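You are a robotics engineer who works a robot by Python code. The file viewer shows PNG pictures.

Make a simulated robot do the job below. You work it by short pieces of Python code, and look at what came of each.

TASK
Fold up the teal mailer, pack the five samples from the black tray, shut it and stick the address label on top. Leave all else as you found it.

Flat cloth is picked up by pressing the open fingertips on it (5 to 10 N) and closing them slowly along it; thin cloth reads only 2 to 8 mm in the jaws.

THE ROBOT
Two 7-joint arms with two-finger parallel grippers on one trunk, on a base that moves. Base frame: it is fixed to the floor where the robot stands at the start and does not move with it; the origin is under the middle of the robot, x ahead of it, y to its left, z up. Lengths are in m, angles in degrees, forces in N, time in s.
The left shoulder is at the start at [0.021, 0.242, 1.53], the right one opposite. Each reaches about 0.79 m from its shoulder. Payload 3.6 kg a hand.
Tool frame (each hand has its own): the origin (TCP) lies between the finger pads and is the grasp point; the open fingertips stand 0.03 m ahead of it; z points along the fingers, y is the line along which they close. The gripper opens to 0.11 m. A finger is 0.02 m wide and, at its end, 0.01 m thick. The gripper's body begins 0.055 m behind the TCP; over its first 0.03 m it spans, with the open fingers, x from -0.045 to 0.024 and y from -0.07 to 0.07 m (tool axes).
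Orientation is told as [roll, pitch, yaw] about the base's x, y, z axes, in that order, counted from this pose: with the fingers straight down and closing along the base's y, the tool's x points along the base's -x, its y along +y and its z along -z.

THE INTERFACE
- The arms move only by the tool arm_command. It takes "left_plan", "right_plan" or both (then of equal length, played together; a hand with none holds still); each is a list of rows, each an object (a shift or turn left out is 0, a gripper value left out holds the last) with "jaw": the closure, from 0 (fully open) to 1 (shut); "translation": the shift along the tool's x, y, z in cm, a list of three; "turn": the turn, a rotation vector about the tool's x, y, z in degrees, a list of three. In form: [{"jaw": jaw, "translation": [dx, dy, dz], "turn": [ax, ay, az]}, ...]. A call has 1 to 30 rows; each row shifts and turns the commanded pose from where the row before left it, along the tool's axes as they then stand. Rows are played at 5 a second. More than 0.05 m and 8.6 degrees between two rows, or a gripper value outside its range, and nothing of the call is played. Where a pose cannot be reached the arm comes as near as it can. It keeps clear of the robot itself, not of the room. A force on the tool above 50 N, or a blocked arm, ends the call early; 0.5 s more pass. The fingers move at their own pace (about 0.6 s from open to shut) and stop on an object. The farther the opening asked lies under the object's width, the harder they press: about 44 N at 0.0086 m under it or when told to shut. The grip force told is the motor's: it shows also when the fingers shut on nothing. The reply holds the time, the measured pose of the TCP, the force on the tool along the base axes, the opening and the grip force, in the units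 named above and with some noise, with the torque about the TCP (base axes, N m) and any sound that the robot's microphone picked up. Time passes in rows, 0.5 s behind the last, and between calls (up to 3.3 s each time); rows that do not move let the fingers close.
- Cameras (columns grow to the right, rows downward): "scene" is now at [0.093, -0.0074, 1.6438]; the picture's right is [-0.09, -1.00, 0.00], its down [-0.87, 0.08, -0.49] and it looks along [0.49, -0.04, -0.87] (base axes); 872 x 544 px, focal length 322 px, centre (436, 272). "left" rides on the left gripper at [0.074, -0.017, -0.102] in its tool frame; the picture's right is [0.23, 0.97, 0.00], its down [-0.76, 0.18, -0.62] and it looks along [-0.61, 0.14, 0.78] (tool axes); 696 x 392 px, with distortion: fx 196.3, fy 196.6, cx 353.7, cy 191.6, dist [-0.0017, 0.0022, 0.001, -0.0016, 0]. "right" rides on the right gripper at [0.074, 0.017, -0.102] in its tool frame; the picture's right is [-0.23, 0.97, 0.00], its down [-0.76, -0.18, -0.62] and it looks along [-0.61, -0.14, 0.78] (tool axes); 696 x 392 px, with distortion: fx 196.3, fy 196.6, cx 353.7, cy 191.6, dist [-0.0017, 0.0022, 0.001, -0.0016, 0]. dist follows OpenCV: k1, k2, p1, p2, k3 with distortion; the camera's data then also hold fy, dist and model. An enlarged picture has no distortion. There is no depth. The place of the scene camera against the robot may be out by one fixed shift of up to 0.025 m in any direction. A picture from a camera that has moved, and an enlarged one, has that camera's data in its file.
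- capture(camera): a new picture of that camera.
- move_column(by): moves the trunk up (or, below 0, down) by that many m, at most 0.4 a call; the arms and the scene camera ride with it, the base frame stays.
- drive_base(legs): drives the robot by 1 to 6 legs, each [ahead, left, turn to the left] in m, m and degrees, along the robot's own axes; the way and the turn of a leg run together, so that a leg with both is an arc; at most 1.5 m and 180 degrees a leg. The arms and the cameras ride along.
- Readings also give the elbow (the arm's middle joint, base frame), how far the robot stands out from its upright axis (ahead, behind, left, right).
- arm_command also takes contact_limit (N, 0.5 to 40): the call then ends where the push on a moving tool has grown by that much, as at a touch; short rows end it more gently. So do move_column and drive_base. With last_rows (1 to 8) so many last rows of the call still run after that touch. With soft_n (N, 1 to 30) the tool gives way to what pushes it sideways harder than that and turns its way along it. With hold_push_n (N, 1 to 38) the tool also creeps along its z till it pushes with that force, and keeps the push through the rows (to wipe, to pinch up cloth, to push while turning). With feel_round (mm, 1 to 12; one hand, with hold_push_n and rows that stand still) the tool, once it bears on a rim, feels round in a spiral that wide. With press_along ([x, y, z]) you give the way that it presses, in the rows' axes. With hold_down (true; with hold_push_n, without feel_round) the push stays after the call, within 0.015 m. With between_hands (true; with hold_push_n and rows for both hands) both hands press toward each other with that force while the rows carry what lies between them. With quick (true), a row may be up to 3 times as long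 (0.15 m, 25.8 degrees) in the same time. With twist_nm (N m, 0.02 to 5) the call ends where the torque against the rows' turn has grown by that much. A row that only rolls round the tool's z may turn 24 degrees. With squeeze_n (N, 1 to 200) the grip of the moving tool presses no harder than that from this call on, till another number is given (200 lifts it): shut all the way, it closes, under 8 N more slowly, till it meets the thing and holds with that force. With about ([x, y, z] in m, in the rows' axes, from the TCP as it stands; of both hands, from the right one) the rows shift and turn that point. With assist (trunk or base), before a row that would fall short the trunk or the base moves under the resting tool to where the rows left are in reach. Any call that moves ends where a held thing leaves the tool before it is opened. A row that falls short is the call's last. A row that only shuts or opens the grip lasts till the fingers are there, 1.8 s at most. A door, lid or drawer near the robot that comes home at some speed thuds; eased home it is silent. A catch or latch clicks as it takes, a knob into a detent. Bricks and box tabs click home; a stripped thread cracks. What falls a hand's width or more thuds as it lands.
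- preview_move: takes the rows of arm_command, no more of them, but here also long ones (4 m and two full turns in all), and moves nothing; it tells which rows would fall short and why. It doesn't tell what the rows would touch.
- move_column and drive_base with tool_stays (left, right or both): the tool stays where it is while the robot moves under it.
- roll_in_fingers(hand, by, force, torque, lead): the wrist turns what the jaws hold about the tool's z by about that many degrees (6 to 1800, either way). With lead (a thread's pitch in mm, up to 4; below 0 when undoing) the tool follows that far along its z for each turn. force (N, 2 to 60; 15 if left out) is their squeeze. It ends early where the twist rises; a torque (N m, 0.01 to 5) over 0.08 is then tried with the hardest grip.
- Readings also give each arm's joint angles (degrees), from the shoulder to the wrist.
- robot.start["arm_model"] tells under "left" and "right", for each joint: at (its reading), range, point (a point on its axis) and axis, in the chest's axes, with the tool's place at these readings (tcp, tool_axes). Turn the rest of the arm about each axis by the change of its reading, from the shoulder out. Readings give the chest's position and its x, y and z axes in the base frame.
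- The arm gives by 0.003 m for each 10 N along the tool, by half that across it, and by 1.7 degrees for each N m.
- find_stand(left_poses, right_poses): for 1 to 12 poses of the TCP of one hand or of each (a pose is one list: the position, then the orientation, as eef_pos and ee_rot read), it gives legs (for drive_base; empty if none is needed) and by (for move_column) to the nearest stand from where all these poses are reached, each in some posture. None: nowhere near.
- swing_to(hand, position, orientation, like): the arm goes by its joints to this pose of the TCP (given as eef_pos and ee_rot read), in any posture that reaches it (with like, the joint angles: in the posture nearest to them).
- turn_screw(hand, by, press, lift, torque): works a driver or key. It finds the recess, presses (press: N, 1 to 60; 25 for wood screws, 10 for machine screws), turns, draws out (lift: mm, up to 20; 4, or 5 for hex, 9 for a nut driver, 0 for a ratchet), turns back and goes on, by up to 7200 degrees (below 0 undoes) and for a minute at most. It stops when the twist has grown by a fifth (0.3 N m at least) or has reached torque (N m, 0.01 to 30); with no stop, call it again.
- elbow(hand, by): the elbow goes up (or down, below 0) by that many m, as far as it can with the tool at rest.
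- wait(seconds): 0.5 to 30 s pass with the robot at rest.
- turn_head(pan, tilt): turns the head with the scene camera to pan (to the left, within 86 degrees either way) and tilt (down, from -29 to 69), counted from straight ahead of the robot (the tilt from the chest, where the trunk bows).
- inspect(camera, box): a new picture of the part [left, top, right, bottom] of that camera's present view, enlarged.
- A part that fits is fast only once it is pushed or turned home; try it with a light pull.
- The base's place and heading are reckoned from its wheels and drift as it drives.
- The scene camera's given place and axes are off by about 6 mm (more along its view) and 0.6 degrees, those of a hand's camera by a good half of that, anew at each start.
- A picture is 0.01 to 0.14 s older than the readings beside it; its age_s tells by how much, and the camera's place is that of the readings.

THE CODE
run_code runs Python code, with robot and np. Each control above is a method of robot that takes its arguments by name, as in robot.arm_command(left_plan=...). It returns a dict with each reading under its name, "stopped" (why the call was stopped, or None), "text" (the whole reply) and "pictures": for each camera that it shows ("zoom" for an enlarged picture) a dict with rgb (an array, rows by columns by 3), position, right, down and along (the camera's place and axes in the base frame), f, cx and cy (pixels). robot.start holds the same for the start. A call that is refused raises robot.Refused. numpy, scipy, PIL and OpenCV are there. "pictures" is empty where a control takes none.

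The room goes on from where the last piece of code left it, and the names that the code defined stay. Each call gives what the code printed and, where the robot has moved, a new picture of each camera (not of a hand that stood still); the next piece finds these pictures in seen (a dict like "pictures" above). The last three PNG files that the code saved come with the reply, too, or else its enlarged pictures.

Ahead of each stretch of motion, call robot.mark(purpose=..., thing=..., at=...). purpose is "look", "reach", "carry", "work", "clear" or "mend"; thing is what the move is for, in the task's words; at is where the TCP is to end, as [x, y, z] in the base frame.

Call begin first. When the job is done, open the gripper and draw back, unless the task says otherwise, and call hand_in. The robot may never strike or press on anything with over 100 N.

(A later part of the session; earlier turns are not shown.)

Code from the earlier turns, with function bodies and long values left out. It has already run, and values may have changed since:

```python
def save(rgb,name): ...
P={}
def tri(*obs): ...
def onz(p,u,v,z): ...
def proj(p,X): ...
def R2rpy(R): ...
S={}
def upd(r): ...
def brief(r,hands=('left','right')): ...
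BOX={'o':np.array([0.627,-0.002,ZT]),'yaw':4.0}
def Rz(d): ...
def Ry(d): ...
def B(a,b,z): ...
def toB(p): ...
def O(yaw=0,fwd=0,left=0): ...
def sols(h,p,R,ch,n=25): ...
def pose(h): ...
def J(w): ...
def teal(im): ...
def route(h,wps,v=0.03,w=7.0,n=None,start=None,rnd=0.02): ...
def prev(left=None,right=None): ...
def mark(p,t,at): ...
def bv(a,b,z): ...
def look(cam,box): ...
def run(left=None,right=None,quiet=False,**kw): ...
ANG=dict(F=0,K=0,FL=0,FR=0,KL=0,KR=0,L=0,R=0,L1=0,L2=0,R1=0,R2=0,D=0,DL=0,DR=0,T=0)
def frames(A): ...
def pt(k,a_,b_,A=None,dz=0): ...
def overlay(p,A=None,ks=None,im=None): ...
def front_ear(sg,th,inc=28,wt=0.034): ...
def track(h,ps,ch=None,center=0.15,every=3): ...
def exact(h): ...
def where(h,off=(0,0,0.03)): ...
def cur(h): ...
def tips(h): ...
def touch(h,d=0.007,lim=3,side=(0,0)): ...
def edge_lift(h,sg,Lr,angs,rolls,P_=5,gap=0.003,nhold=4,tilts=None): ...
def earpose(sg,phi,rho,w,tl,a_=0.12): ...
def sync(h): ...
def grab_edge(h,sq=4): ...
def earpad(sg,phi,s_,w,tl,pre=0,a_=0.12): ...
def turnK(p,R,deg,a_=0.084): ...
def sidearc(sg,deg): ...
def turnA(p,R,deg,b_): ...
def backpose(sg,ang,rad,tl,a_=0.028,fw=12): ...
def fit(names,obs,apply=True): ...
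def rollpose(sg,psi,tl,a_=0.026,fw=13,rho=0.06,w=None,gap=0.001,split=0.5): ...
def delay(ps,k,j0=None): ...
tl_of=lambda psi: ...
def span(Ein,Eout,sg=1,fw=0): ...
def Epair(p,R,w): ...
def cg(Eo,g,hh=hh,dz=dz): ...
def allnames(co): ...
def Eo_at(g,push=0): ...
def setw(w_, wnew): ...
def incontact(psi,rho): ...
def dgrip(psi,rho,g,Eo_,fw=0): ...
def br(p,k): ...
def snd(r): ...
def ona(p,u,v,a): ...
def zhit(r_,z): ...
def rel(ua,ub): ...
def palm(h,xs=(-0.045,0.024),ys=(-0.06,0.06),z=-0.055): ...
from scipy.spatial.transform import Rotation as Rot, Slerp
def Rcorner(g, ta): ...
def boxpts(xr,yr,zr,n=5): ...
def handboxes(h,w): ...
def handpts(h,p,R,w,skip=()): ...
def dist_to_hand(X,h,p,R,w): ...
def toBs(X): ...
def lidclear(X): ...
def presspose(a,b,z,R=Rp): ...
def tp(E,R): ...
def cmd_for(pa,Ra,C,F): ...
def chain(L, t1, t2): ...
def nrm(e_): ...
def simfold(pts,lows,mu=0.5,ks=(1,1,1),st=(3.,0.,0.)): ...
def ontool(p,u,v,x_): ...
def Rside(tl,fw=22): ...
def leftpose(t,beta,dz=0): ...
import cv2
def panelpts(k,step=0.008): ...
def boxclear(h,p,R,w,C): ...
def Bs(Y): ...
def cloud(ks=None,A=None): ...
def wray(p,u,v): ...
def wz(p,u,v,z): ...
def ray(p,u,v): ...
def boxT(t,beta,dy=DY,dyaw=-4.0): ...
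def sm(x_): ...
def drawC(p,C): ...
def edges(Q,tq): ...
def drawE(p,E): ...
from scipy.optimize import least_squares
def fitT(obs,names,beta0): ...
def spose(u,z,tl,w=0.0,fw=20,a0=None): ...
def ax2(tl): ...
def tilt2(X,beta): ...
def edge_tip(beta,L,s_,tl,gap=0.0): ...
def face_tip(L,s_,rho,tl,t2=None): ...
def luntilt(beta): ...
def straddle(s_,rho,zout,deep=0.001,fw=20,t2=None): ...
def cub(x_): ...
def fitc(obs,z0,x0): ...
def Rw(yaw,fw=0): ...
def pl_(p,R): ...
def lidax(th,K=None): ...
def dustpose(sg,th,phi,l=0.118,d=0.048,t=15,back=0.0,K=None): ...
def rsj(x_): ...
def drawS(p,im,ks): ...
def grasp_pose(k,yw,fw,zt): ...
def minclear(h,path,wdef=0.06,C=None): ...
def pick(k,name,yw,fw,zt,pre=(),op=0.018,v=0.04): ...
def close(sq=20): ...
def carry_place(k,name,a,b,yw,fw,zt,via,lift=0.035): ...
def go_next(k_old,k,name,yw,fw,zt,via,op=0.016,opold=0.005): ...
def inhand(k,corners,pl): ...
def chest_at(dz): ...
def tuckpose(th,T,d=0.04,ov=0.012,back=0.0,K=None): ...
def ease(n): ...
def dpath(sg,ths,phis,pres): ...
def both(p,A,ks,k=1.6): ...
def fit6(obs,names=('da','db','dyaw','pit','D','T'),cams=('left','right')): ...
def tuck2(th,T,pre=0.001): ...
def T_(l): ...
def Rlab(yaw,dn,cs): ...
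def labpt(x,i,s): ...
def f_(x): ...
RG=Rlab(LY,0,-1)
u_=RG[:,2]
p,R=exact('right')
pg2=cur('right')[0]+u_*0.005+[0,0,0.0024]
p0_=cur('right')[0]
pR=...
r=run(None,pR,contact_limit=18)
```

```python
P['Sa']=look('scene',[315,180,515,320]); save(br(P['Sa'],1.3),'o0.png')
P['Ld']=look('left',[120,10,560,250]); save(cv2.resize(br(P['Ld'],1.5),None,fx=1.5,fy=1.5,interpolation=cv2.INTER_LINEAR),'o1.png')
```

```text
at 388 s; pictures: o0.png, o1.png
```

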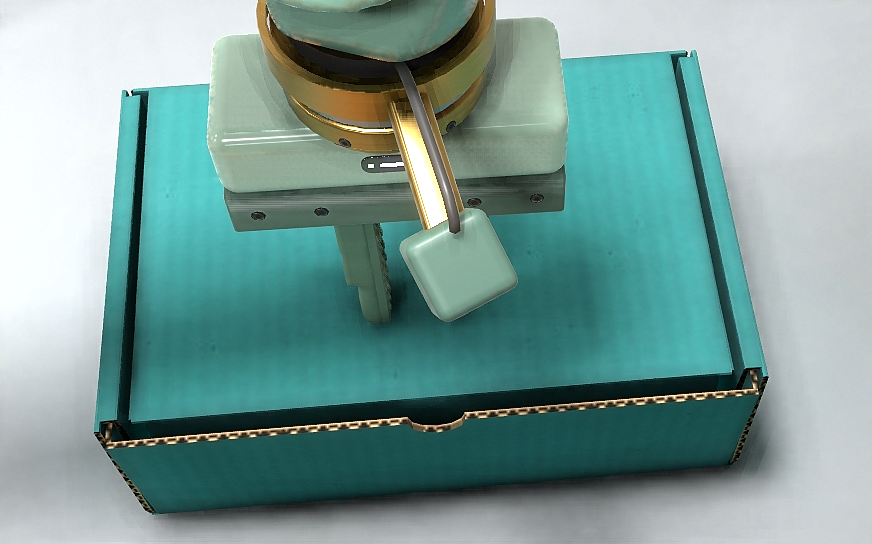

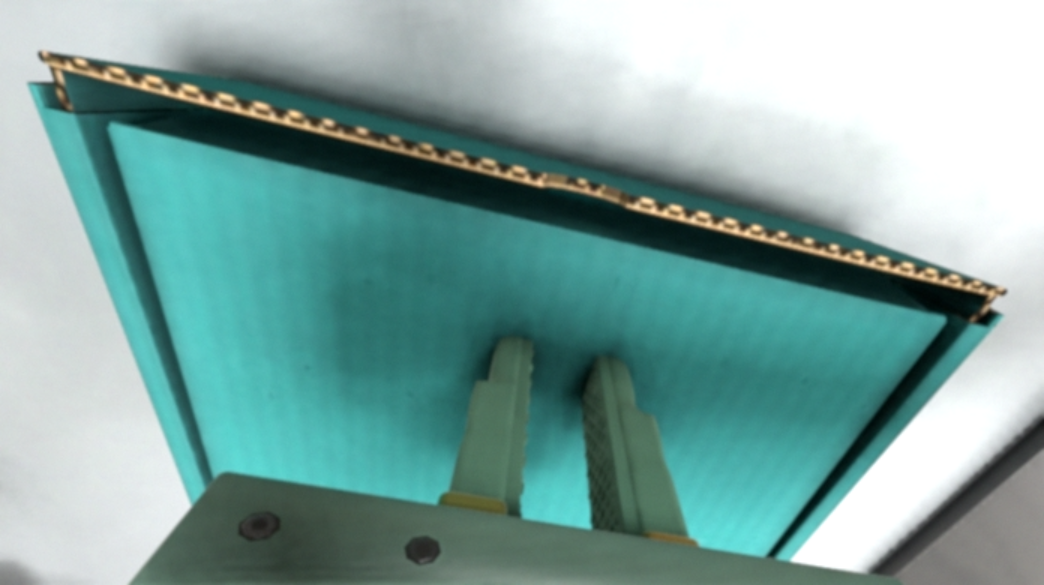

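```python
Sa,Ld=P['Sa'],P['Ld']
obs=[(Sa,'D',0.3305,0.1175,130,421),(Sa,'D',0.3305,-0.1175,732,373),(Sa,'D',0.1655,0.1175,148,91),(Sa,'D',0.1655,-0.1175,672,52),(Sa,'F',-0.165,0.125,107,445),(Sa,'F',-0.165,-0.125,759,392),
(Sa,'L',-0.0855,0.21,95,432),(Sa,'L',0.0855,0.21,122,91),(Sa,'R',-0.0855,-0.21,768,376),(Sa,'R',0.0855,-0.21,695,51),
(Ld,'D',0.3305,-0.1175,108/1.5,123/1.5),(Ld,'D',0.3305,0.1175,946/1.5,316/1.5),(Ld,'F',-0.165,-0.125,40/1.5,55/1.5),(Ld,'F',-0.165,0.125,1005/1.5,292/1.5)]
W,A,d=fit6(obs,names=('da','db','dyaw','K','D','F'),cams=('left',))
BOX['o']=B(d['da']/1000,d['db']/1000,0); BOX['yaw']+=d['dyaw']; ANG.update(K=A['K'],D=A['D'],F=A['F'])
print(BOX, 'lid angle',180-ANG['K']-ANG['D'],pt('D',0.1655,0).round(4),pt('D',0.3305,0).round(4))
C0=cloud()
def Rpl(dn): return Rlab(BOX['yaw'],dn,-1)
def labhand(a_tip,z_tip,dn,b=-0.019):
    R=Rpl(dn); return B(a_tip,b,z_tip)-R[:,2]*0.03,R
pH,RH=labhand(-0.043,0.140,6)
pr0,Rr0=cur('right'); sl=Slerp([0,1],Rot.from_matrix([Rr0,RH]))
pR=route('right',[(pr0-u_*0.05+[0,0,0.035],Rr0),(np.array([0.72,-0.17,0.955]),sl(0.5).as_matrix()),(pH+bv(0.0,-0.04,0.01),RH),(pH,RH)],v=0.036,start=(pr0,Rr0),rnd=0.035)
pl0,Rl0=cur('left')
pLs=B(0.025,0.085,0.145+0.03); RLs=O(0,0,0)
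pL=route('left',[(pl0+[0,0,0.03],Rl0,J(0.036)),(pLs,RLs,J(0.036))],n=8,start=(pl0,Rl0),rnd=0.02); pL[0][2]=pL[1][2]=None
print(len(pR),minclear('right',pR,0.001))
track('right',pR,center=0.05,every=3); pv=prev(pL,pR)
```

```text
{'da': 0.1, 'db': -0.1, 'dyaw': 1.2, 'K': 88.8, 'D': 92.8, 'F': 85.6} [-1.5 -1.4  3.2] res [-0.2  0.7  0.9 -0.4  0.1 -1.  -1.  -0.1 -0.9  0.4  0.5 -0.6  0.7  0.7
  0.9 -0.4 -0.8  0.5 -1.  -0.6  0.2 -0.7  0.   0.4 -0.4 -0.1 -0.   0.4
 -1.1 -1.   2.3]
{'o': array([0.66492859, 0.05394189, 0.8003    ]), 'yaw': np.float64(3.866508728852704)} lid angle -1.6057741932519747 [0.0857 0.     0.0826] [-0.0792  0.      0.078 ]
17 [0.154, 0.152, 0.145, 0.131, 0.113, 0.095, 0.078, 0.064, 0.054, 0.039, 0.019, 0.019, 0.024, 0.035, 0.043, 0.048, 0.045]
0 [ 30.  17.  -7.  69. -37.   0. -35.] 0.0 [ 0.43 -0.31  0.92]
3 [ 18.  25. -13.  93. -28. -18. -27.] 0.0 [ 0.37 -0.35  0.92]
6 [  8.  24. -17. 114. -25. -35. -26.] 0.0 [ 0.32 -0.35  0.9 ]
9 [  0.  17. -27. 127. -32. -48. -26.] 0.0 [ 0.28 -0.31  0.89]
12 [ -3.   9. -41. 128. -45. -58. -21.] 0.0 [ 0.25 -0.26  0.88]
15 [ -2.   3. -53. 122. -54. -67. -14.] 0.0 [ 0.25 -0.23  0.88]
16 [ -1.   1. -55. 119. -56. -69. -12.] 0.0 [ 0.25 -0.22  0.88]
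preview: right hand would fall short: row 15, 16, 17 (row 15: the arm would meet the robot's body; short by 0.017 m and 0.0 degrees; the last pose is in reach with the trunk moved by 0.05 m; with assist the robot looks for a place from which the rows are in reach)
at 388 s; pictures: scene
```

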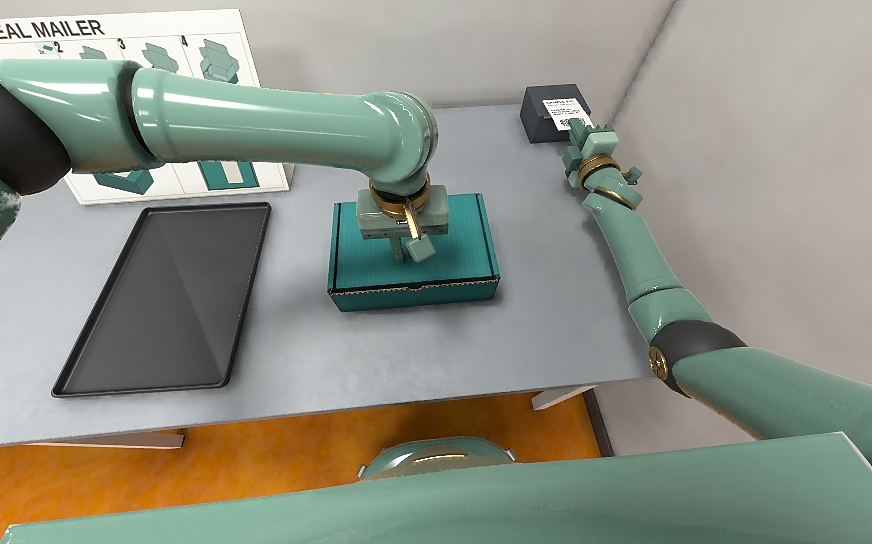

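```python
ps=[labhand(-0.043,0.140,6),labhand(-0.043,0.100,12),labhand(-0.075,0.108,12),labhand(-0.09,0.12,12,b=-0.08)]
rr=robot.find_stand(right_poses=[[*map(float,p),*map(float,R2rpy(R))] for p,R in ps]); print(rr['text'])
ch=(np.array([0.2238,0.0092,1.3142]),Rz(3.9)@Ry(3.4))
for p,R in ps: print(p.round(3),[(s_[0].round().tolist(),round(s_[1]),s_[2].round(2).tolist()) for s_ in sols('right',p,R,ch,n=10)[:2]])
```

```text
legs: []
by: 0.1
[0.594 0.03  0.943] [([7.0, 8.0, -64.0, 94.0, -56.0, -75.0, 20.0], 31, [0.29, -0.25, 1.0]), ([8.0, 9.0, -66.0, 94.0, 82.0, 77.0, 157.0], 15, [0.3, -0.25, 1.0])]
[0.594 0.03  0.907] [([7.0, 7.0, -63.0, 90.0, -52.0, -73.0, 20.0], 30, [0.29, -0.24, 1.0]), ([6.0, 7.0, -61.0, 90.0, 86.0, 72.0, 159.0], 13, [0.29, -0.24, 1.0])]
[0.562 0.028 0.915] [([2.0, 8.0, -63.0, 95.0, -55.0, -75.0, 18.0], 31, [0.27, -0.25, 1.0]), ([3.0, 9.0, -65.0, 95.0, 84.0, 77.0, 156.0], 16, [0.27, -0.25, 1.0])]
[ 0.551 -0.034  0.927] [([-3.0, 19.0, -60.0, 107.0, -54.0, -73.0, 17.0], 37, [0.25, -0.31, 1.01]), ([-2.0, 19.0, -62.0, 107.0, 86.0, 74.0, 156.0], 16, [0.25, -0.31, 1.01])]
at 388 s; pictures: scene
```

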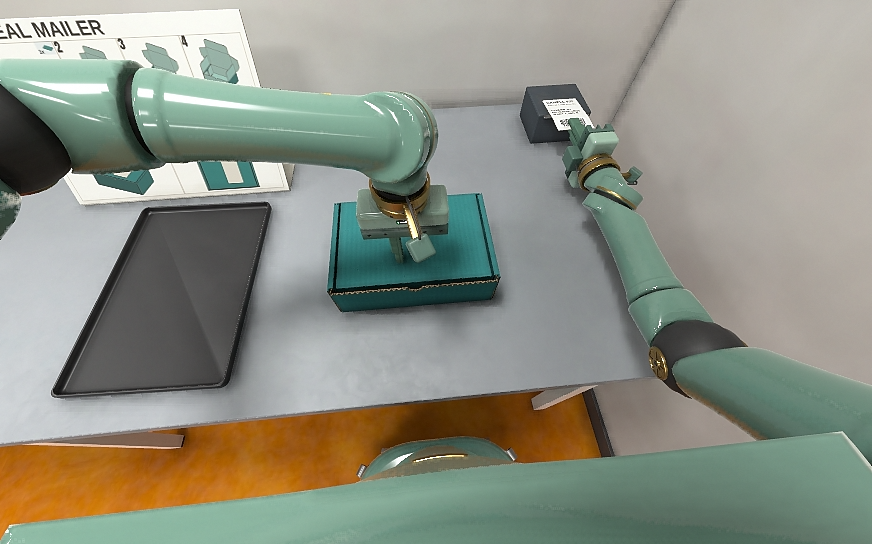

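```python
mark('carry','address label',cur('right')[0]+[0,0,0.12])
r=robot.move_column(by=0.12); upd(r); brief(r,['left','right']); print(S['chest position'],r['stopped']); snd(r)
sync('left'); sync('right')
P['Rl4']=look('right',[270,20,470,220]); save(cv2.resize(np.array(P['Rl4']['rgb']),None,fx=1.5,fy=1.5,interpolation=cv2.INTER_CUBIC),'o0.png')
P['Sl4']=look('scene',[500,50,660,160]); save(br(P['Sl4'],1.0),'o1.png')
P['Ld']=look('left',[190,40,530,230]); save(overlay(P['Ld'],ks=['D','F'],im=np.ascontiguousarray(br(P['Ld'],1.4))),'o2.png')
```

```text
t 390.3 stopped None
left [0.6299 0.0541 1.0296] [-0.1 -0.2  2.7] F [0.6, -0.6, 0.1] M [-0.02, 0.01, 0.01] w 0.0199 gf 0.0 
   q [94.8, 12.8, -108.6, 93.0, 114.9, -84.8, 103.4] el [0.5319, 0.3116, 1.3084]
right [ 0.9225 -0.2805  1.0031] [-89.9  -0.1  94.4] F [0.5, 0.2, -0.8] M [0.0, -0.01, 0.01] w 0.0001 gf 40.5 
   q [35.6, 10.9, -0.6, 50.0, -38.1, 11.8, -48.6] el [0.4517, -0.2772, 1.0677]
[0.2244, 0.0093, 1.3133] None
SOUND []
at 390 s; pictures: scene, right, left, o0.png, o1.png, o2.png
```

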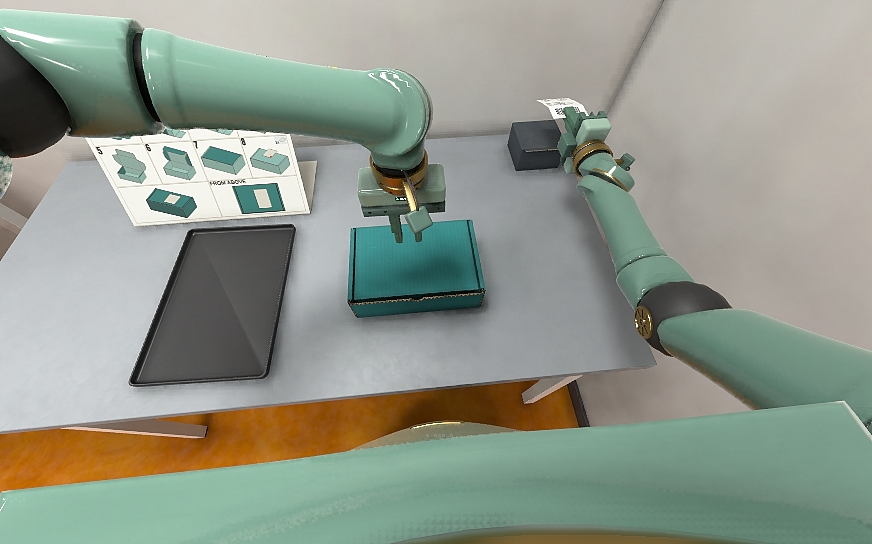

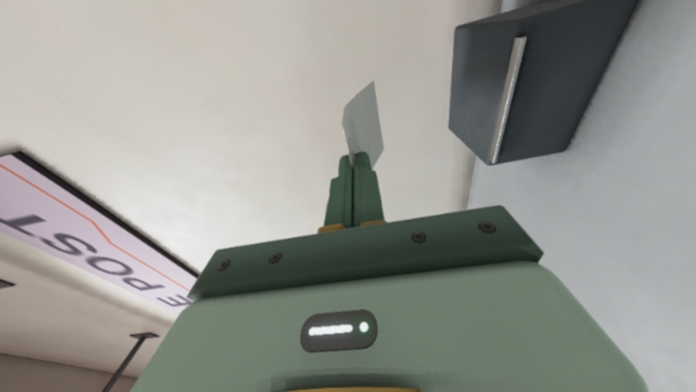

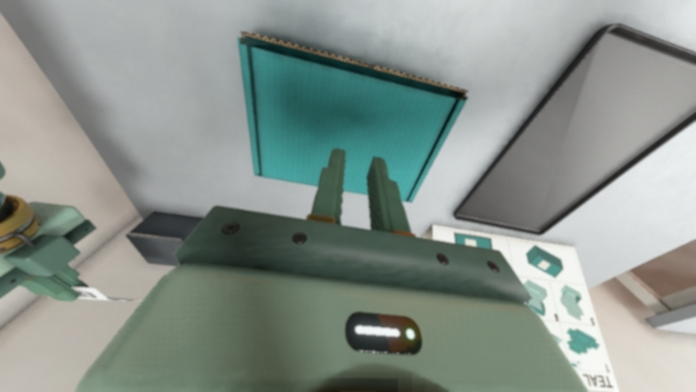

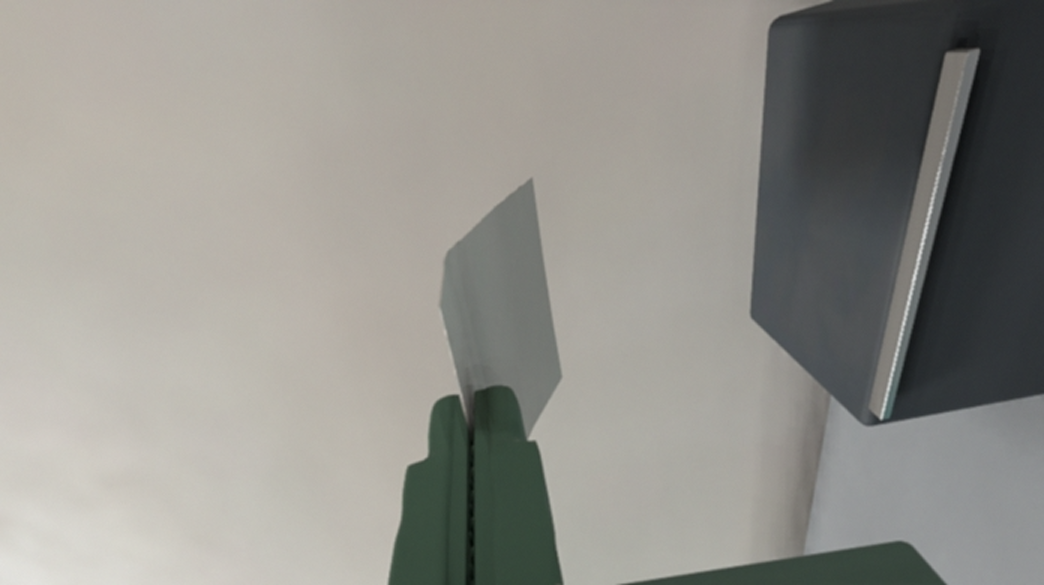

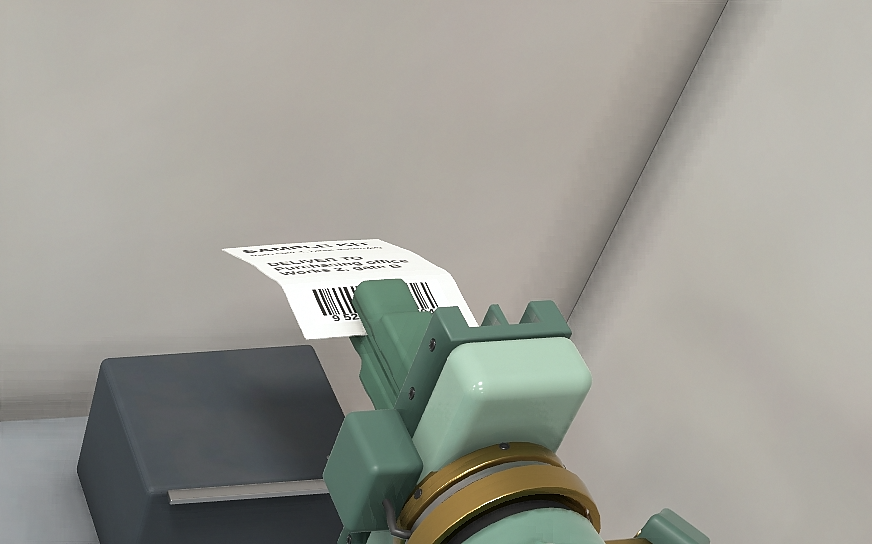

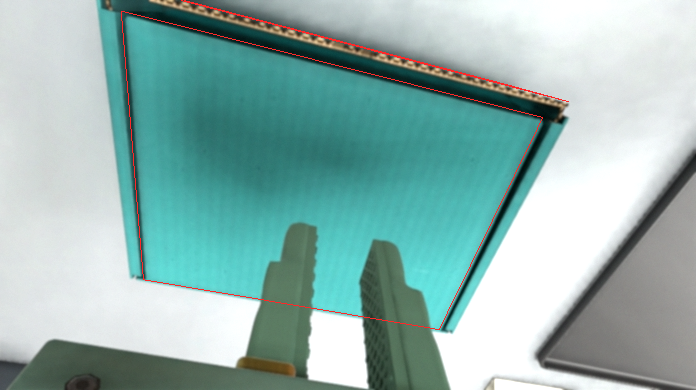

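```python
p,R=exact('right')
def intool(pic,u,v,xt,p=p,R=R):
    o_,d_=ray(pic,u,v); o_=(o_-p)@R; d_=d_@R; t=(xt-o_[0])/d_[0]; return o_+t*d_
for n_,(u,v),xt in (('near r',(440,305),0.038),('hinge r',(446,256),0.038),('far r',(532,178),0.038),('far l',(562,377),-0.038)): print(n_,intool(P['Rl4'],u/1.5,v/1.5,xt).round(4))
for n_,a,b in (('far l',(P['Rl4'],562/1.5,377/1.5),(P['Sl4'],222,249)),('far r',(P['Rl4'],532/1.5,178/1.5),(P['Sl4'],380,239)),('hinge r',(P['Rl4'],446/1.5,256/1.5),(P['Sl4'],449,272))):
    X,e=tri(a,b); print(n_,((X-p)@R).round(4),e)
for n_,(u,v) in (('near l',(305,339)),('hinge l',(279,283)),('hinge r',(449,272)),('tipL',(357,283)),('tipR',(404,280))):
    print(n_,((onz(P['Sl4'],u,v,p[2]+(0.009 if 'tip' in n_ else 0))-p)@R).round(4))
```

```text
near r [ 0.038  -0.0002  0.0186]
hinge r [ 0.038  -0.0003  0.0546]
far r [0.038  0.0281 0.1262]
far l [-0.038   0.0279  0.1219]
far l [-0.0359  0.0289  0.1158] [0.0015, 0.0015]
far r [0.0397 0.0281 0.1135] [0.0008, 0.0008]
hinge r [0.0396 0.0013 0.0457] [0.0009, 0.0009]
near l [-0.0388 -0.      0.0039]
hinge l [-0.039  -0.0001  0.0426]
hinge r [ 0.037  -0.0001  0.0425]
tipL [-0.0126 -0.0091  0.0259]
tipR [ 0.008  -0.0091  0.0259]
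at 390 s; pictures: none, as the robot has not moved
```

```python
HZ=0.0465; LM=0.0765
def byhinge(a,z,dn,b=-0.018,yw=0.0):
    R=Rlab(BOX['yaw']+yw,dn,-1); return B(a,b,z)-R[:,2]*HZ,R
pH,RH=byhinge(-0.008,0.137,10)
pr0,Rr0=cur('right'); sl=Slerp([0,1],Rot.from_matrix([Rr0,RH]))
pR=route('right',[(np.array([0.665,-0.10,0.965]),sl(0.75).as_matrix()),(pH,RH)],v=0.036,start=(pr0,Rr0),rnd=0.06)
pl0,Rl0=cur('left'); pLs=B(0.028,-0.019,0.170+0.03); RLs=O(0,0,0)
pL=[[pl0,Rl0,None]]*5+route('left',[(pLs,RLs,J(0.036))],n=len(pR)-5,start=(pl0,Rl0))
def mutual(pL,pR,wl=0.036,wr=0.001):
    n=max(len(pL),len(pR)); pL=pL+[pL[-1]]*(n-len(pL)); pR=pR+[pR[-1]]*(n-len(pR))
    return [round(float(dist_to_hand(np.vstack(list(handpts('right',b[0],b[1],wr).values())),'left',a[0],a[1],wl)[0]),3) for a,b in zip(pL,pR)]
print(len(pR),minclear('right',pR,0.001),mutual(pL,pR))
pv=prev(pL,pR)
seq=pR+[[*byhinge(-0.008,0.123,10),None],[*byhinge(-0.019,0.083,35),None],[*byhinge(-0.05,0.11,35),None]]; prev(None,seq)
assert 'every row' in pv['text'] and min(mutual(pL,pR))>0.015
mark('carry','address label',byhinge(-0.019,0.083,35)[0])
r=run(pL,pR); snd(r)
P['Ld']=look('left',[170,10,570,240]); save(cv2.resize(br(P['Ld'],1.0),None,fx=1.5,fy=1.5,interpolation=cv2.INTER_LINEAR),'o0.png')
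P['Rl4']=look('right',[270,20,500,220]); save(cv2.resize(np.array(P['Rl4']['rgb']),None,fx=1.5,fy=1.5,interpolation=cv2.INTER_LINEAR),'o1.png')
P['Sa']=look('scene',[330,205,510,325]); save(br(P['Sa'],1.0),'o2.png')
```

```text
16 [0.171, 0.158, 0.143, 0.127, 0.112, 0.097, 0.085, 0.068, 0.049, 0.035, 0.031, 0.027, 0.026, 0.027, 0.03, 0.034] [0.24, 0.221, 0.201, 0.181, 0.162, 0.143, 0.123, 0.101, 0.081, 0.073, 0.07, 0.055, 0.028, 0.021, 0.032, 0.042]
preview: every row is in reach
preview: right hand would fall short: row 16 (row 16: the arm would meet the robot's body; short by 0.019 m and 0.0 degrees; another posture of the arm reaches the last pose; with assist the robot looks for a place from which the rows are in reach)
t 394.8 stopped None
left [0.6926 0.039  1.0004] [0.4 0.2 3.8] F [-0.3, -0.2, 0.9] M [-0.02, -0.04, 0.01] w 0.0358 gf 0.1 
   q [88.5, 4.1, -106.7, 69.4, 116.6, -86.4, 90.9] el [0.5399, 0.2661, 1.2784]
right [0.6109 0.0318 0.9448] [-79.9   0.2  94. ] F [0.6, -0.2, 0.2] M [-0.01, 0.01, 0.03] w 0.0001 gf 40.5 
   q [-3.1, -1.2, -46.9, 95.1, -65.7, -55.5, 3.2] el [0.2431, -0.2041, 1.0005]
  >> left joints allow a turn about the tool's z of: [270.0, -100.0]
  >> right joints allow a turn about the tool's z of: [10.0, -280.0]
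SOUND []
at 395 s; pictures: scene, right, left, o0.png, o1.png, o2.png
```

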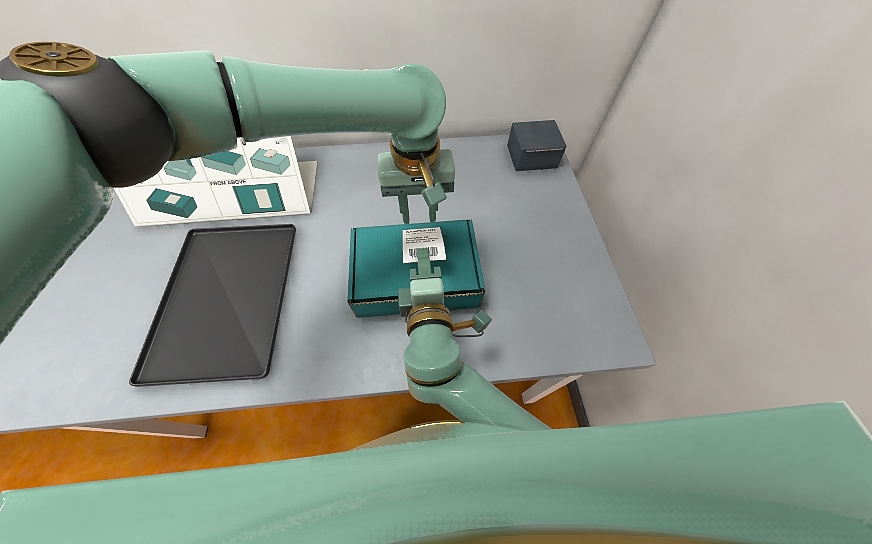

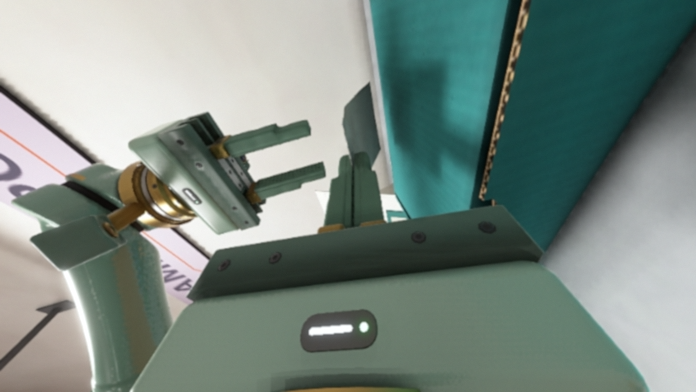

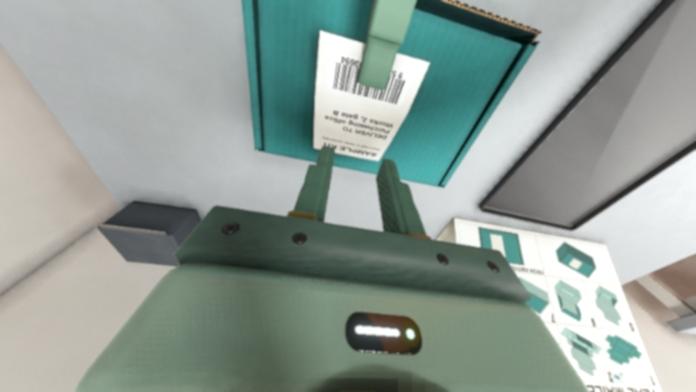

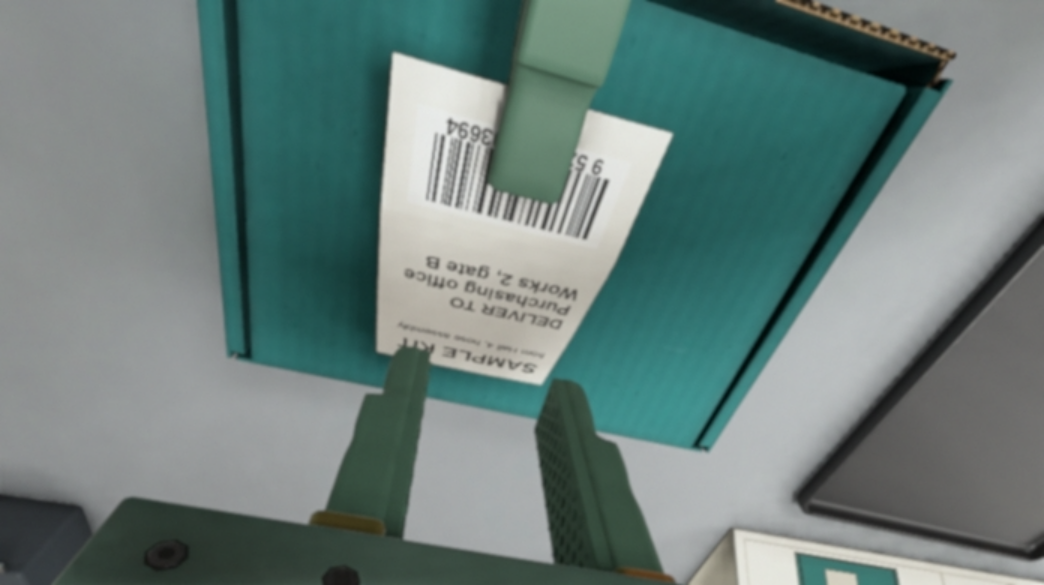

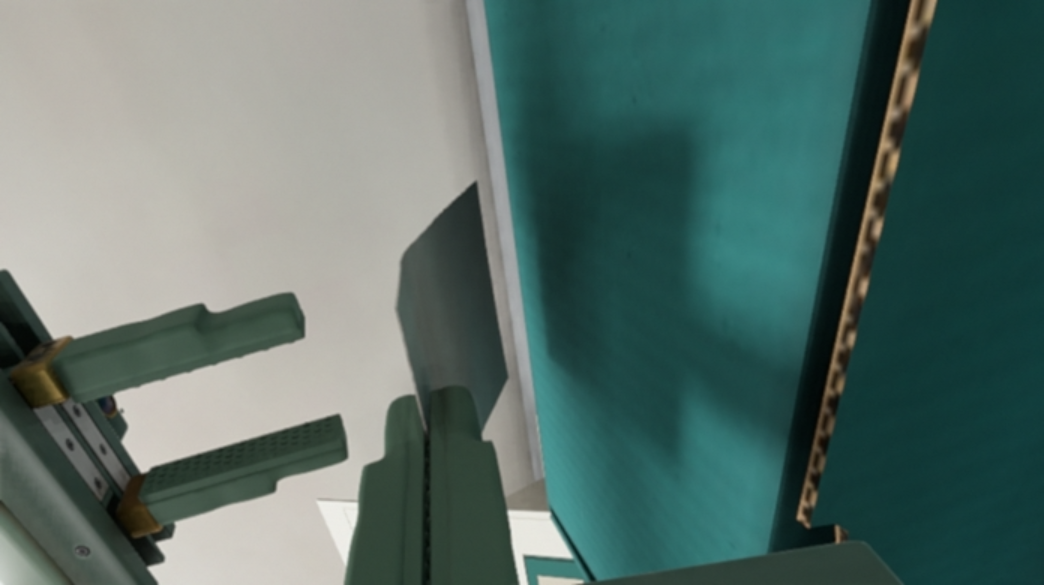

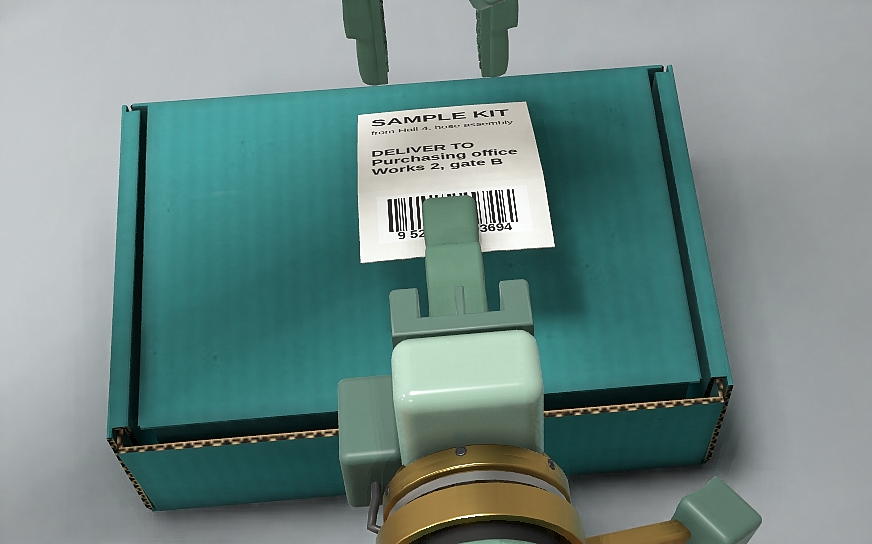

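```python
Sa,Ld,Rl=P['Sa'],P['Ld'],P['Rl4']
def labmodel(x):
    a,b,z,yw,dn,dr,lt,lm,w=x[:9]   # hinge middle, yaw, tab dip, droop, lengths, width
    Q=Rz(yw); H=np.array([a,b,z])
    return lambda i,s: B(*(H+Q@((Ry(dn)@np.array([-lt,0,0]) if i==0 else np.zeros(3) if i==1 else Ry(dn+dr)@np.array([lm,0,0]))+[0,s*w/2,0])))
k=1/1.5
lob=[(0,0,1,361,263),(0,0,-1,555,246),(0,2,1,358,115),(0,2,-1,526,101),(1,0,-1,393*k,53*k),(1,0,1,673*k,133*k),(1,2,-1,376*k,350*k),(1,2,1,541*k,384*k),(2,2,-1,476*k,182*k),(2,2,1,508*k,377*k),(2,1,-1,402*k,260*k),(2,0,-1,397*k,310*k)]
bob=[(0,'D',.1655,.1175,148,103),(0,'D',.1655,-.1175,648,66),(0,'D',.3305,.1175,139,428),(0,'D',.3305,-.1175,700,382),(1,'D',.1655,-.1175,251*k,358*k),(1,'D',.1655,.1175,692*k,443*k),(1,'D',.3305,.1175,906*k,87*k),(2,'F',-.165,.125,803*k,523*k),(2,'D',.1655,.1175,553*k,512*k)]
pics=[Sa,Ld,Rl]
def f_(x):
    L=labmodel(x); sh=x[10:].reshape(3,3)/1000; A=dict(ANG,D=x[9]); out=[]
    for c,i,s,u,v in lob:
        X=L(i,s)-sh[c]; out+=list((proj(pics[c],X)-[u,v])/pics[c]['f']*np.linalg.norm(X-pics[c]['position'])*1000)
    for c,kk,a,b,u,v in bob:
        X=B(*pt(kk,a,b,A,-0.0011 if kk=='D' else 0))-sh[c]; out+=list((proj(pics[c],X)-[u,v])/pics[c]['f']*np.linalg.norm(X-pics[c]['position'])*1000)
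    return np.r_[out,x[10:]*0.3,(x[4]-10)*2]
s_=least_squares(f_,np.r_[-0.008,-0.018,0.137,0.1,10,21,0.039,0.0765,0.076,ANG['D'],np.zeros(9)],loss='soft_l1',x_scale=np.r_[.001,.001,.001,1,1,1,.001,.001,.001,1,np.ones(9)])
LB=s_.x; print(LB[:10].round(4),LB[10:].round(1)); print(s_.fun.round(1))
L=labmodel(LB); print([toB(L(i,0)).round(4) for i in range(3)], 'lid angle',180-ANG['K']-LB[9])
```

```text
[-1.55000e-02 -1.92000e-02  1.40400e-01  2.49300e-01  9.95800e+00
  1.66460e+01  3.25000e-02  7.91000e-02  7.51000e-02  9.23835e+01] [ 0.7  0.1  1.1 -0.9 -0.1  2.2 -0.3  0.3  2.8]
[ 4.000e-01 -7.000e-01 -1.000e-01 -4.000e-01  2.000e-01 -5.000e-01
 -1.000e-01 -2.000e-01  5.000e-01 -4.000e-01  1.000e-01 -1.000e-01
  4.000e-01  1.000e-01  1.000e-01 -4.000e-01  1.000e-01 -1.100e+00
 -0.000e+00  7.000e-01  3.000e-01  0.000e+00  0.000e+00 -3.000e-01
 -3.000e-01  1.200e+00 -5.000e-01  9.000e-01 -3.000e-01  5.000e-01
  1.000e+00 -5.000e-01 -0.000e+00  1.300e+00 -2.000e+00  1.300e+00
 -1.000e-01 -6.000e-01 -2.410e+01  1.296e+02  4.000e-01 -5.700e+00
  2.000e-01  0.000e+00  3.000e-01 -3.000e-01 -0.000e+00  7.000e-01
 -1.000e-01  1.000e-01  8.000e-01 -1.000e-01]
[array([-0.0475, -0.0193,  0.146 ]), array([-0.0155, -0.0192,  0.1404]), array([ 0.0552, -0.0188,  0.105 ])] lid angle -1.1712042895275658
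at 395 s; pictures: none, as the robot has not moved
```

```python
HZ=0.041; OFF=np.array([-0.0006,-0.0012,0.0021]); FE=np.array([0.0575,0.0831]); LM=0.079
def lay(ang,dn,up=0.0):
    a=FE[0]-LM*np.cos(np.radians(ang)); z=FE[1]+LM*np.sin(np.radians(ang))+up
    return [*byhinge(a-OFF[0],z-OFF[2],dn,b=-0.019-OFF[1],yw=-0.2),None]
pR=[lay(26.5,10,0.016),lay(26.5,10.5,0.008),lay(26,12,0.001),lay(22,16,0),lay(17,20.5),lay(12,25),lay(7.5,29),lay(4,32.5),lay(1.8,34.5),lay(0.8,35)]
pl0,Rl0=cur('left'); pLe=B(0.027,-0.018,0.093+0.03)
pL=[[pl0+(pLe-pl0)*t,Rl0,None] for t in ease(len(pR))]
def lowtip(a):
    p,R=a[:2]; return min(toB(p+R@np.array([0,y,z]))[2] for y,z in ((0.0095,0.028),(0.017,0.005),(0.057,-0.057)))
print([round(float(toB(a[0]+a[1]@np.array([0,0.0095,0.029]))[2]),4) for a in pR],mutual(pL,pR),minclear('right',pR,0.001))
pv=prev(pL,pR); assert 'every row' in pv['text'] and min(mutual(pL,pR))>0.008
mark('carry','address label',pR[-1][0])
r=run(pL,pR); snd(r)
P['Ld']=look('left',[170,0,570,240]); save(cv2.resize(br(P['Ld'],1.0),None,fx=1.5,fy=1.5,interpolation=cv2.INTER_LINEAR),'o0.png')
P['Rl4']=look('right',[230,20,480,220]); save(cv2.resize(br(P['Rl4'],1.3),None,fx=1.5,fy=1.5,interpolation=cv2.INTER_LINEAR),'o1.png')
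P['Sa']=look('scene',[330,205,510,325]); save(br(P['Sa'],1.0),'o2.png')
```

```text
[0.125, 0.1171, 0.1098, 0.1048, 0.0994, 0.0939, 0.0888, 0.0849, 0.0824, 0.0812] [0.042, 0.042, 0.041, 0.041, 0.041, 0.041, 0.04, 0.039, 0.032, 0.027] [0.031, 0.029, 0.024, 0.019, 0.013, 0.008, 0.005, 0.003, 0.002, 0.001]
preview: every row is in reach
t 397.2 stopped None
left [0.6909 0.0389 0.9245] [0.4 0.2 3.8] F [0.3, -0.6, 0.8] M [0.03, -0.03, -0.04] w 0.0358 gf 0.1 
   q [79.2, 0.6, -108.4, 59.6, 109.3, -79.8, 84.6] el [0.5267, 0.2499, 1.2249]
right [0.61   0.0326 0.9087] [-55.2  -0.1  93.8] F [0.0, -0.9, 2.7] M [-0.06, -0.12, 0.0] w 0.0001 gf 39.7 
   q [1.6, -2.1, -45.9, 98.5, -24.6, -72.0, -16.5] el [0.2689, -0.1996, 1.0013]
  >> left joints allow a turn about the tool's z of: [260.0, -90.0]
  >> right joints allow a turn about the tool's z of: [0.0, -260.0]
SOUND []
at 397 s; pictures: scene, right, left, o0.png, o1.png, o2.png
```

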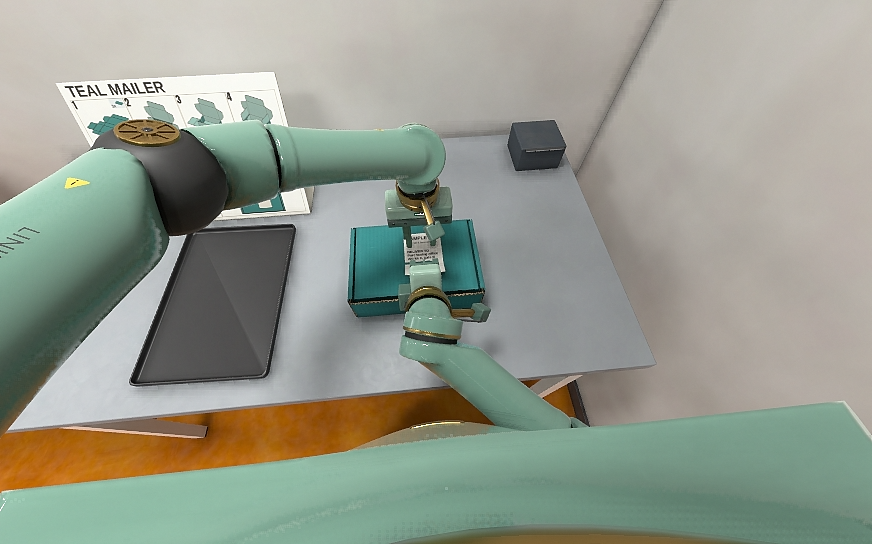

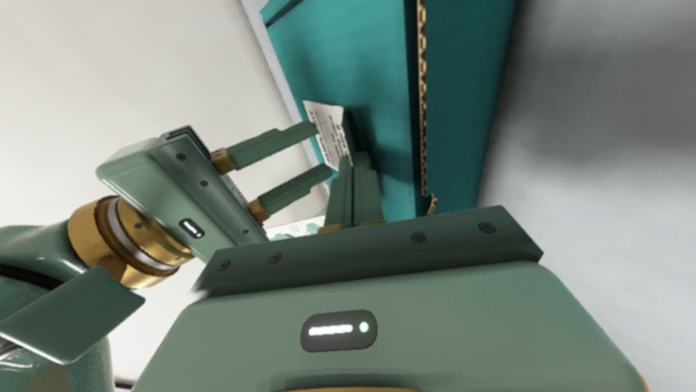

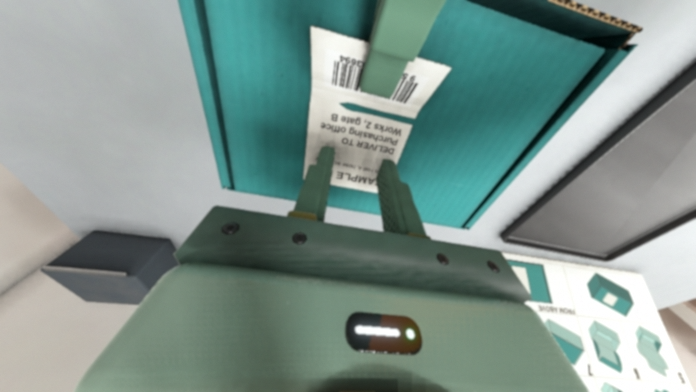

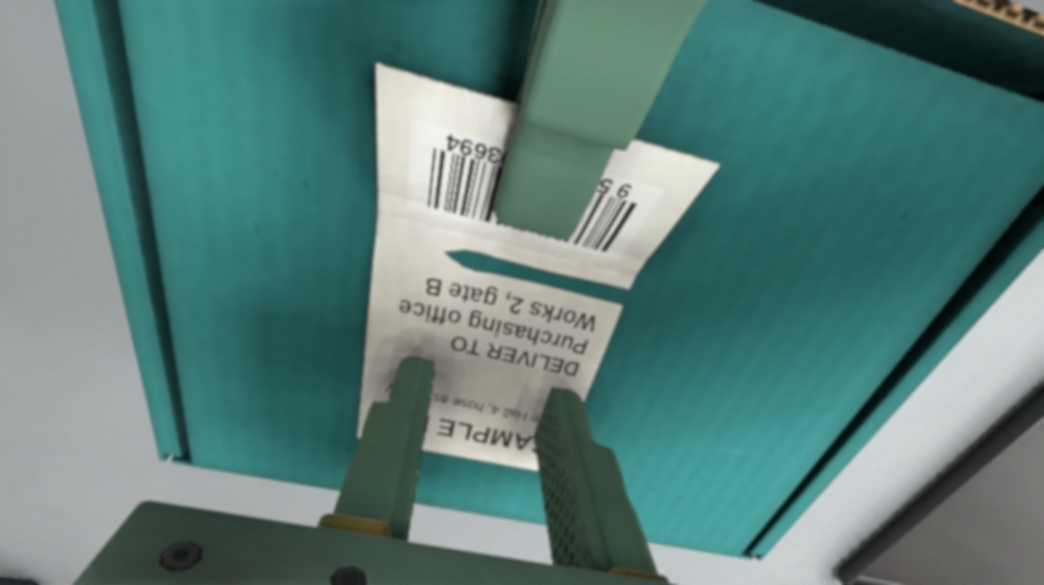

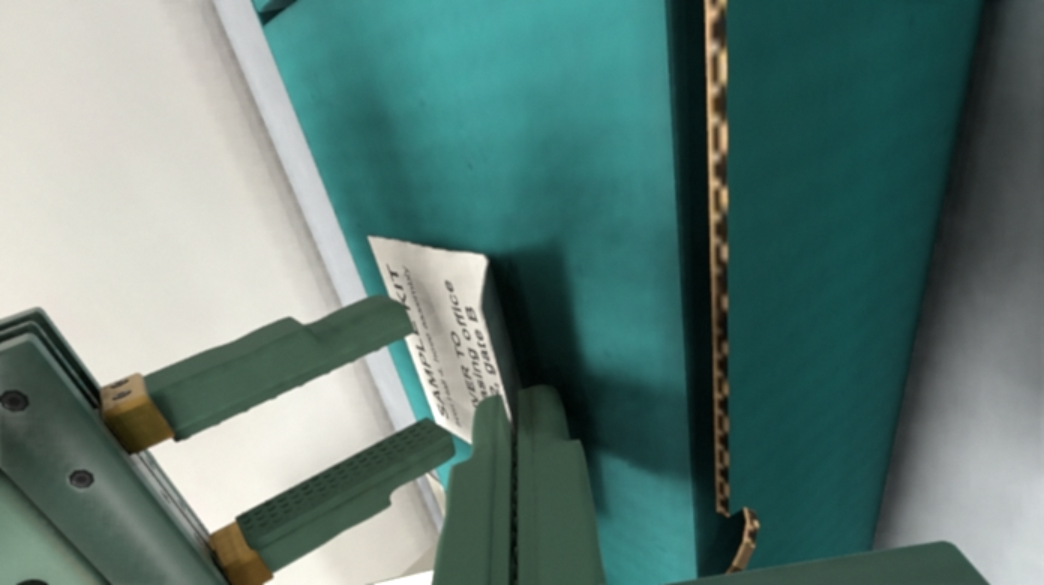

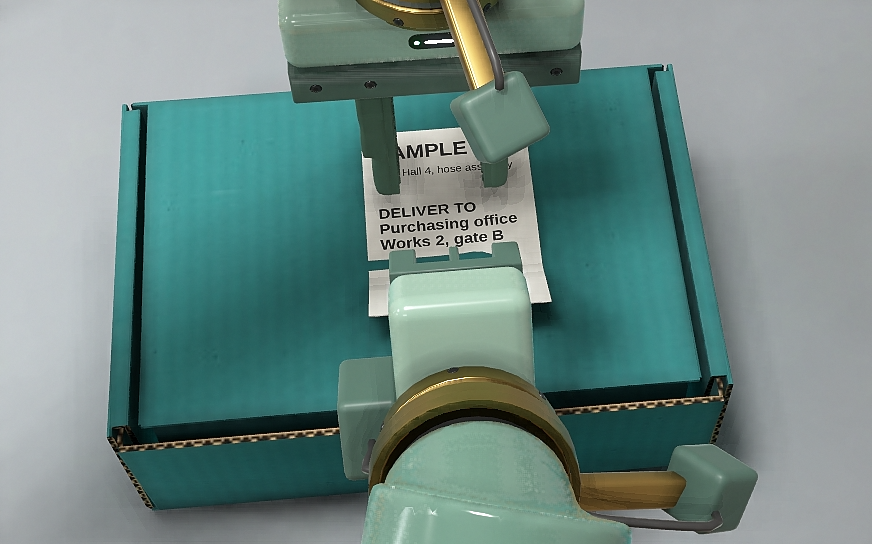

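```python
for n_,(u,v) in dict(far=(430,128),l1=(364,165),l2=(367,255),r1=(529,150),r2=(541,255),lidRL=(148,103),lidRR=(648,66)).items(): print(n_,toB(onz(P['Sa'],u,v,0.8003+0.0835)).round(4))
pl0,Rl0=cur('left')
pL=[[B(0.027,-0.018,z+0.03),Rl0,None] for z in (0.088,0.084,0.0815,0.0795,0.078,0.0765,0.075,0.0735)]
mark('work','address label',pL[-1][0])
r=run(pL,None,contact_limit=10); snd(r); brief(r,['right']); print(toB(pose('left')[0]))
P['Ld']=look('left',[170,0,570,240]); save(cv2.resize(br(P['Ld'],1.0),None,fx=1.5,fy=1.5,interpolation=cv2.INTER_LINEAR),'o0.png')
P['Rl4']=look('right',[230,20,480,220]); save(cv2.resize(br(P['Rl4'],1.3),None,fx=1.5,fy=1.5,interpolation=cv2.INTER_LINEAR),'o1.png')
```

```text
far [ 0.0585 -0.0127  0.0835]
l1 [0.0406 0.0186 0.0835]
l2 [-0.0075  0.0195  0.0835]
r1 [ 0.0418 -0.0569  0.0835]
r2 [-0.0148 -0.0563  0.0835]
lidRL [0.0854 0.117  0.0835]
lidRR [ 0.085  -0.1179  0.0835]
t 399.0 stopped stopped in row 7 (left hand): the force on the tool changed by as much as was asked; the commanded pose now lies on the row's line, as far along as the tool got
left [0.6931 0.0396 0.9133] [0.2 0.1 3.8] F [-0.4, -0.1, 0.5] M [-0.05, -0.05, -0.01] w 0.0358 gf 0.0 
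   q [77.9, 0.3, -108.3, 58.2, 108.0, -78.7, 83.6] el [0.5275, 0.243, 1.2199]
  >> left joints allow a turn about the tool's z of: [250.0, -90.0]
  >> stopped in row 7 (left hand): the force on the tool changed by as much as was asked; the commanded pose now lies on the row's line, as far along as the tool got
SOUND []
t 399.0 stopped stopped in row 7 (left hand): the force on the tool changed by as much as was asked; the commanded pose now lies on the row's line, as far along as the tool got
right [0.6101 0.0325 0.9089] [-55.   -0.2  93.8] F [-0.4, -0.5, 0.5] M [-0.07, 0.02, 0.0] w 0.0001 gf 40.3 
   q [1.6, -2.1, -45.8, 98.7, -24.3, -72.1, -16.7] el [0.2664, -0.1968, 1.0]
  >> left joints allow a turn about the tool's z of: [250.0, -90.0]
  >> stopped in row 7 (left hand): the force on the tool changed by as much as was asked; the commanded pose now lies on the row's line, as far along as the tool got
[ 0.02714019 -0.0162089   0.113     ]
at 399 s; pictures: scene, left, o0.png, o1.png
```

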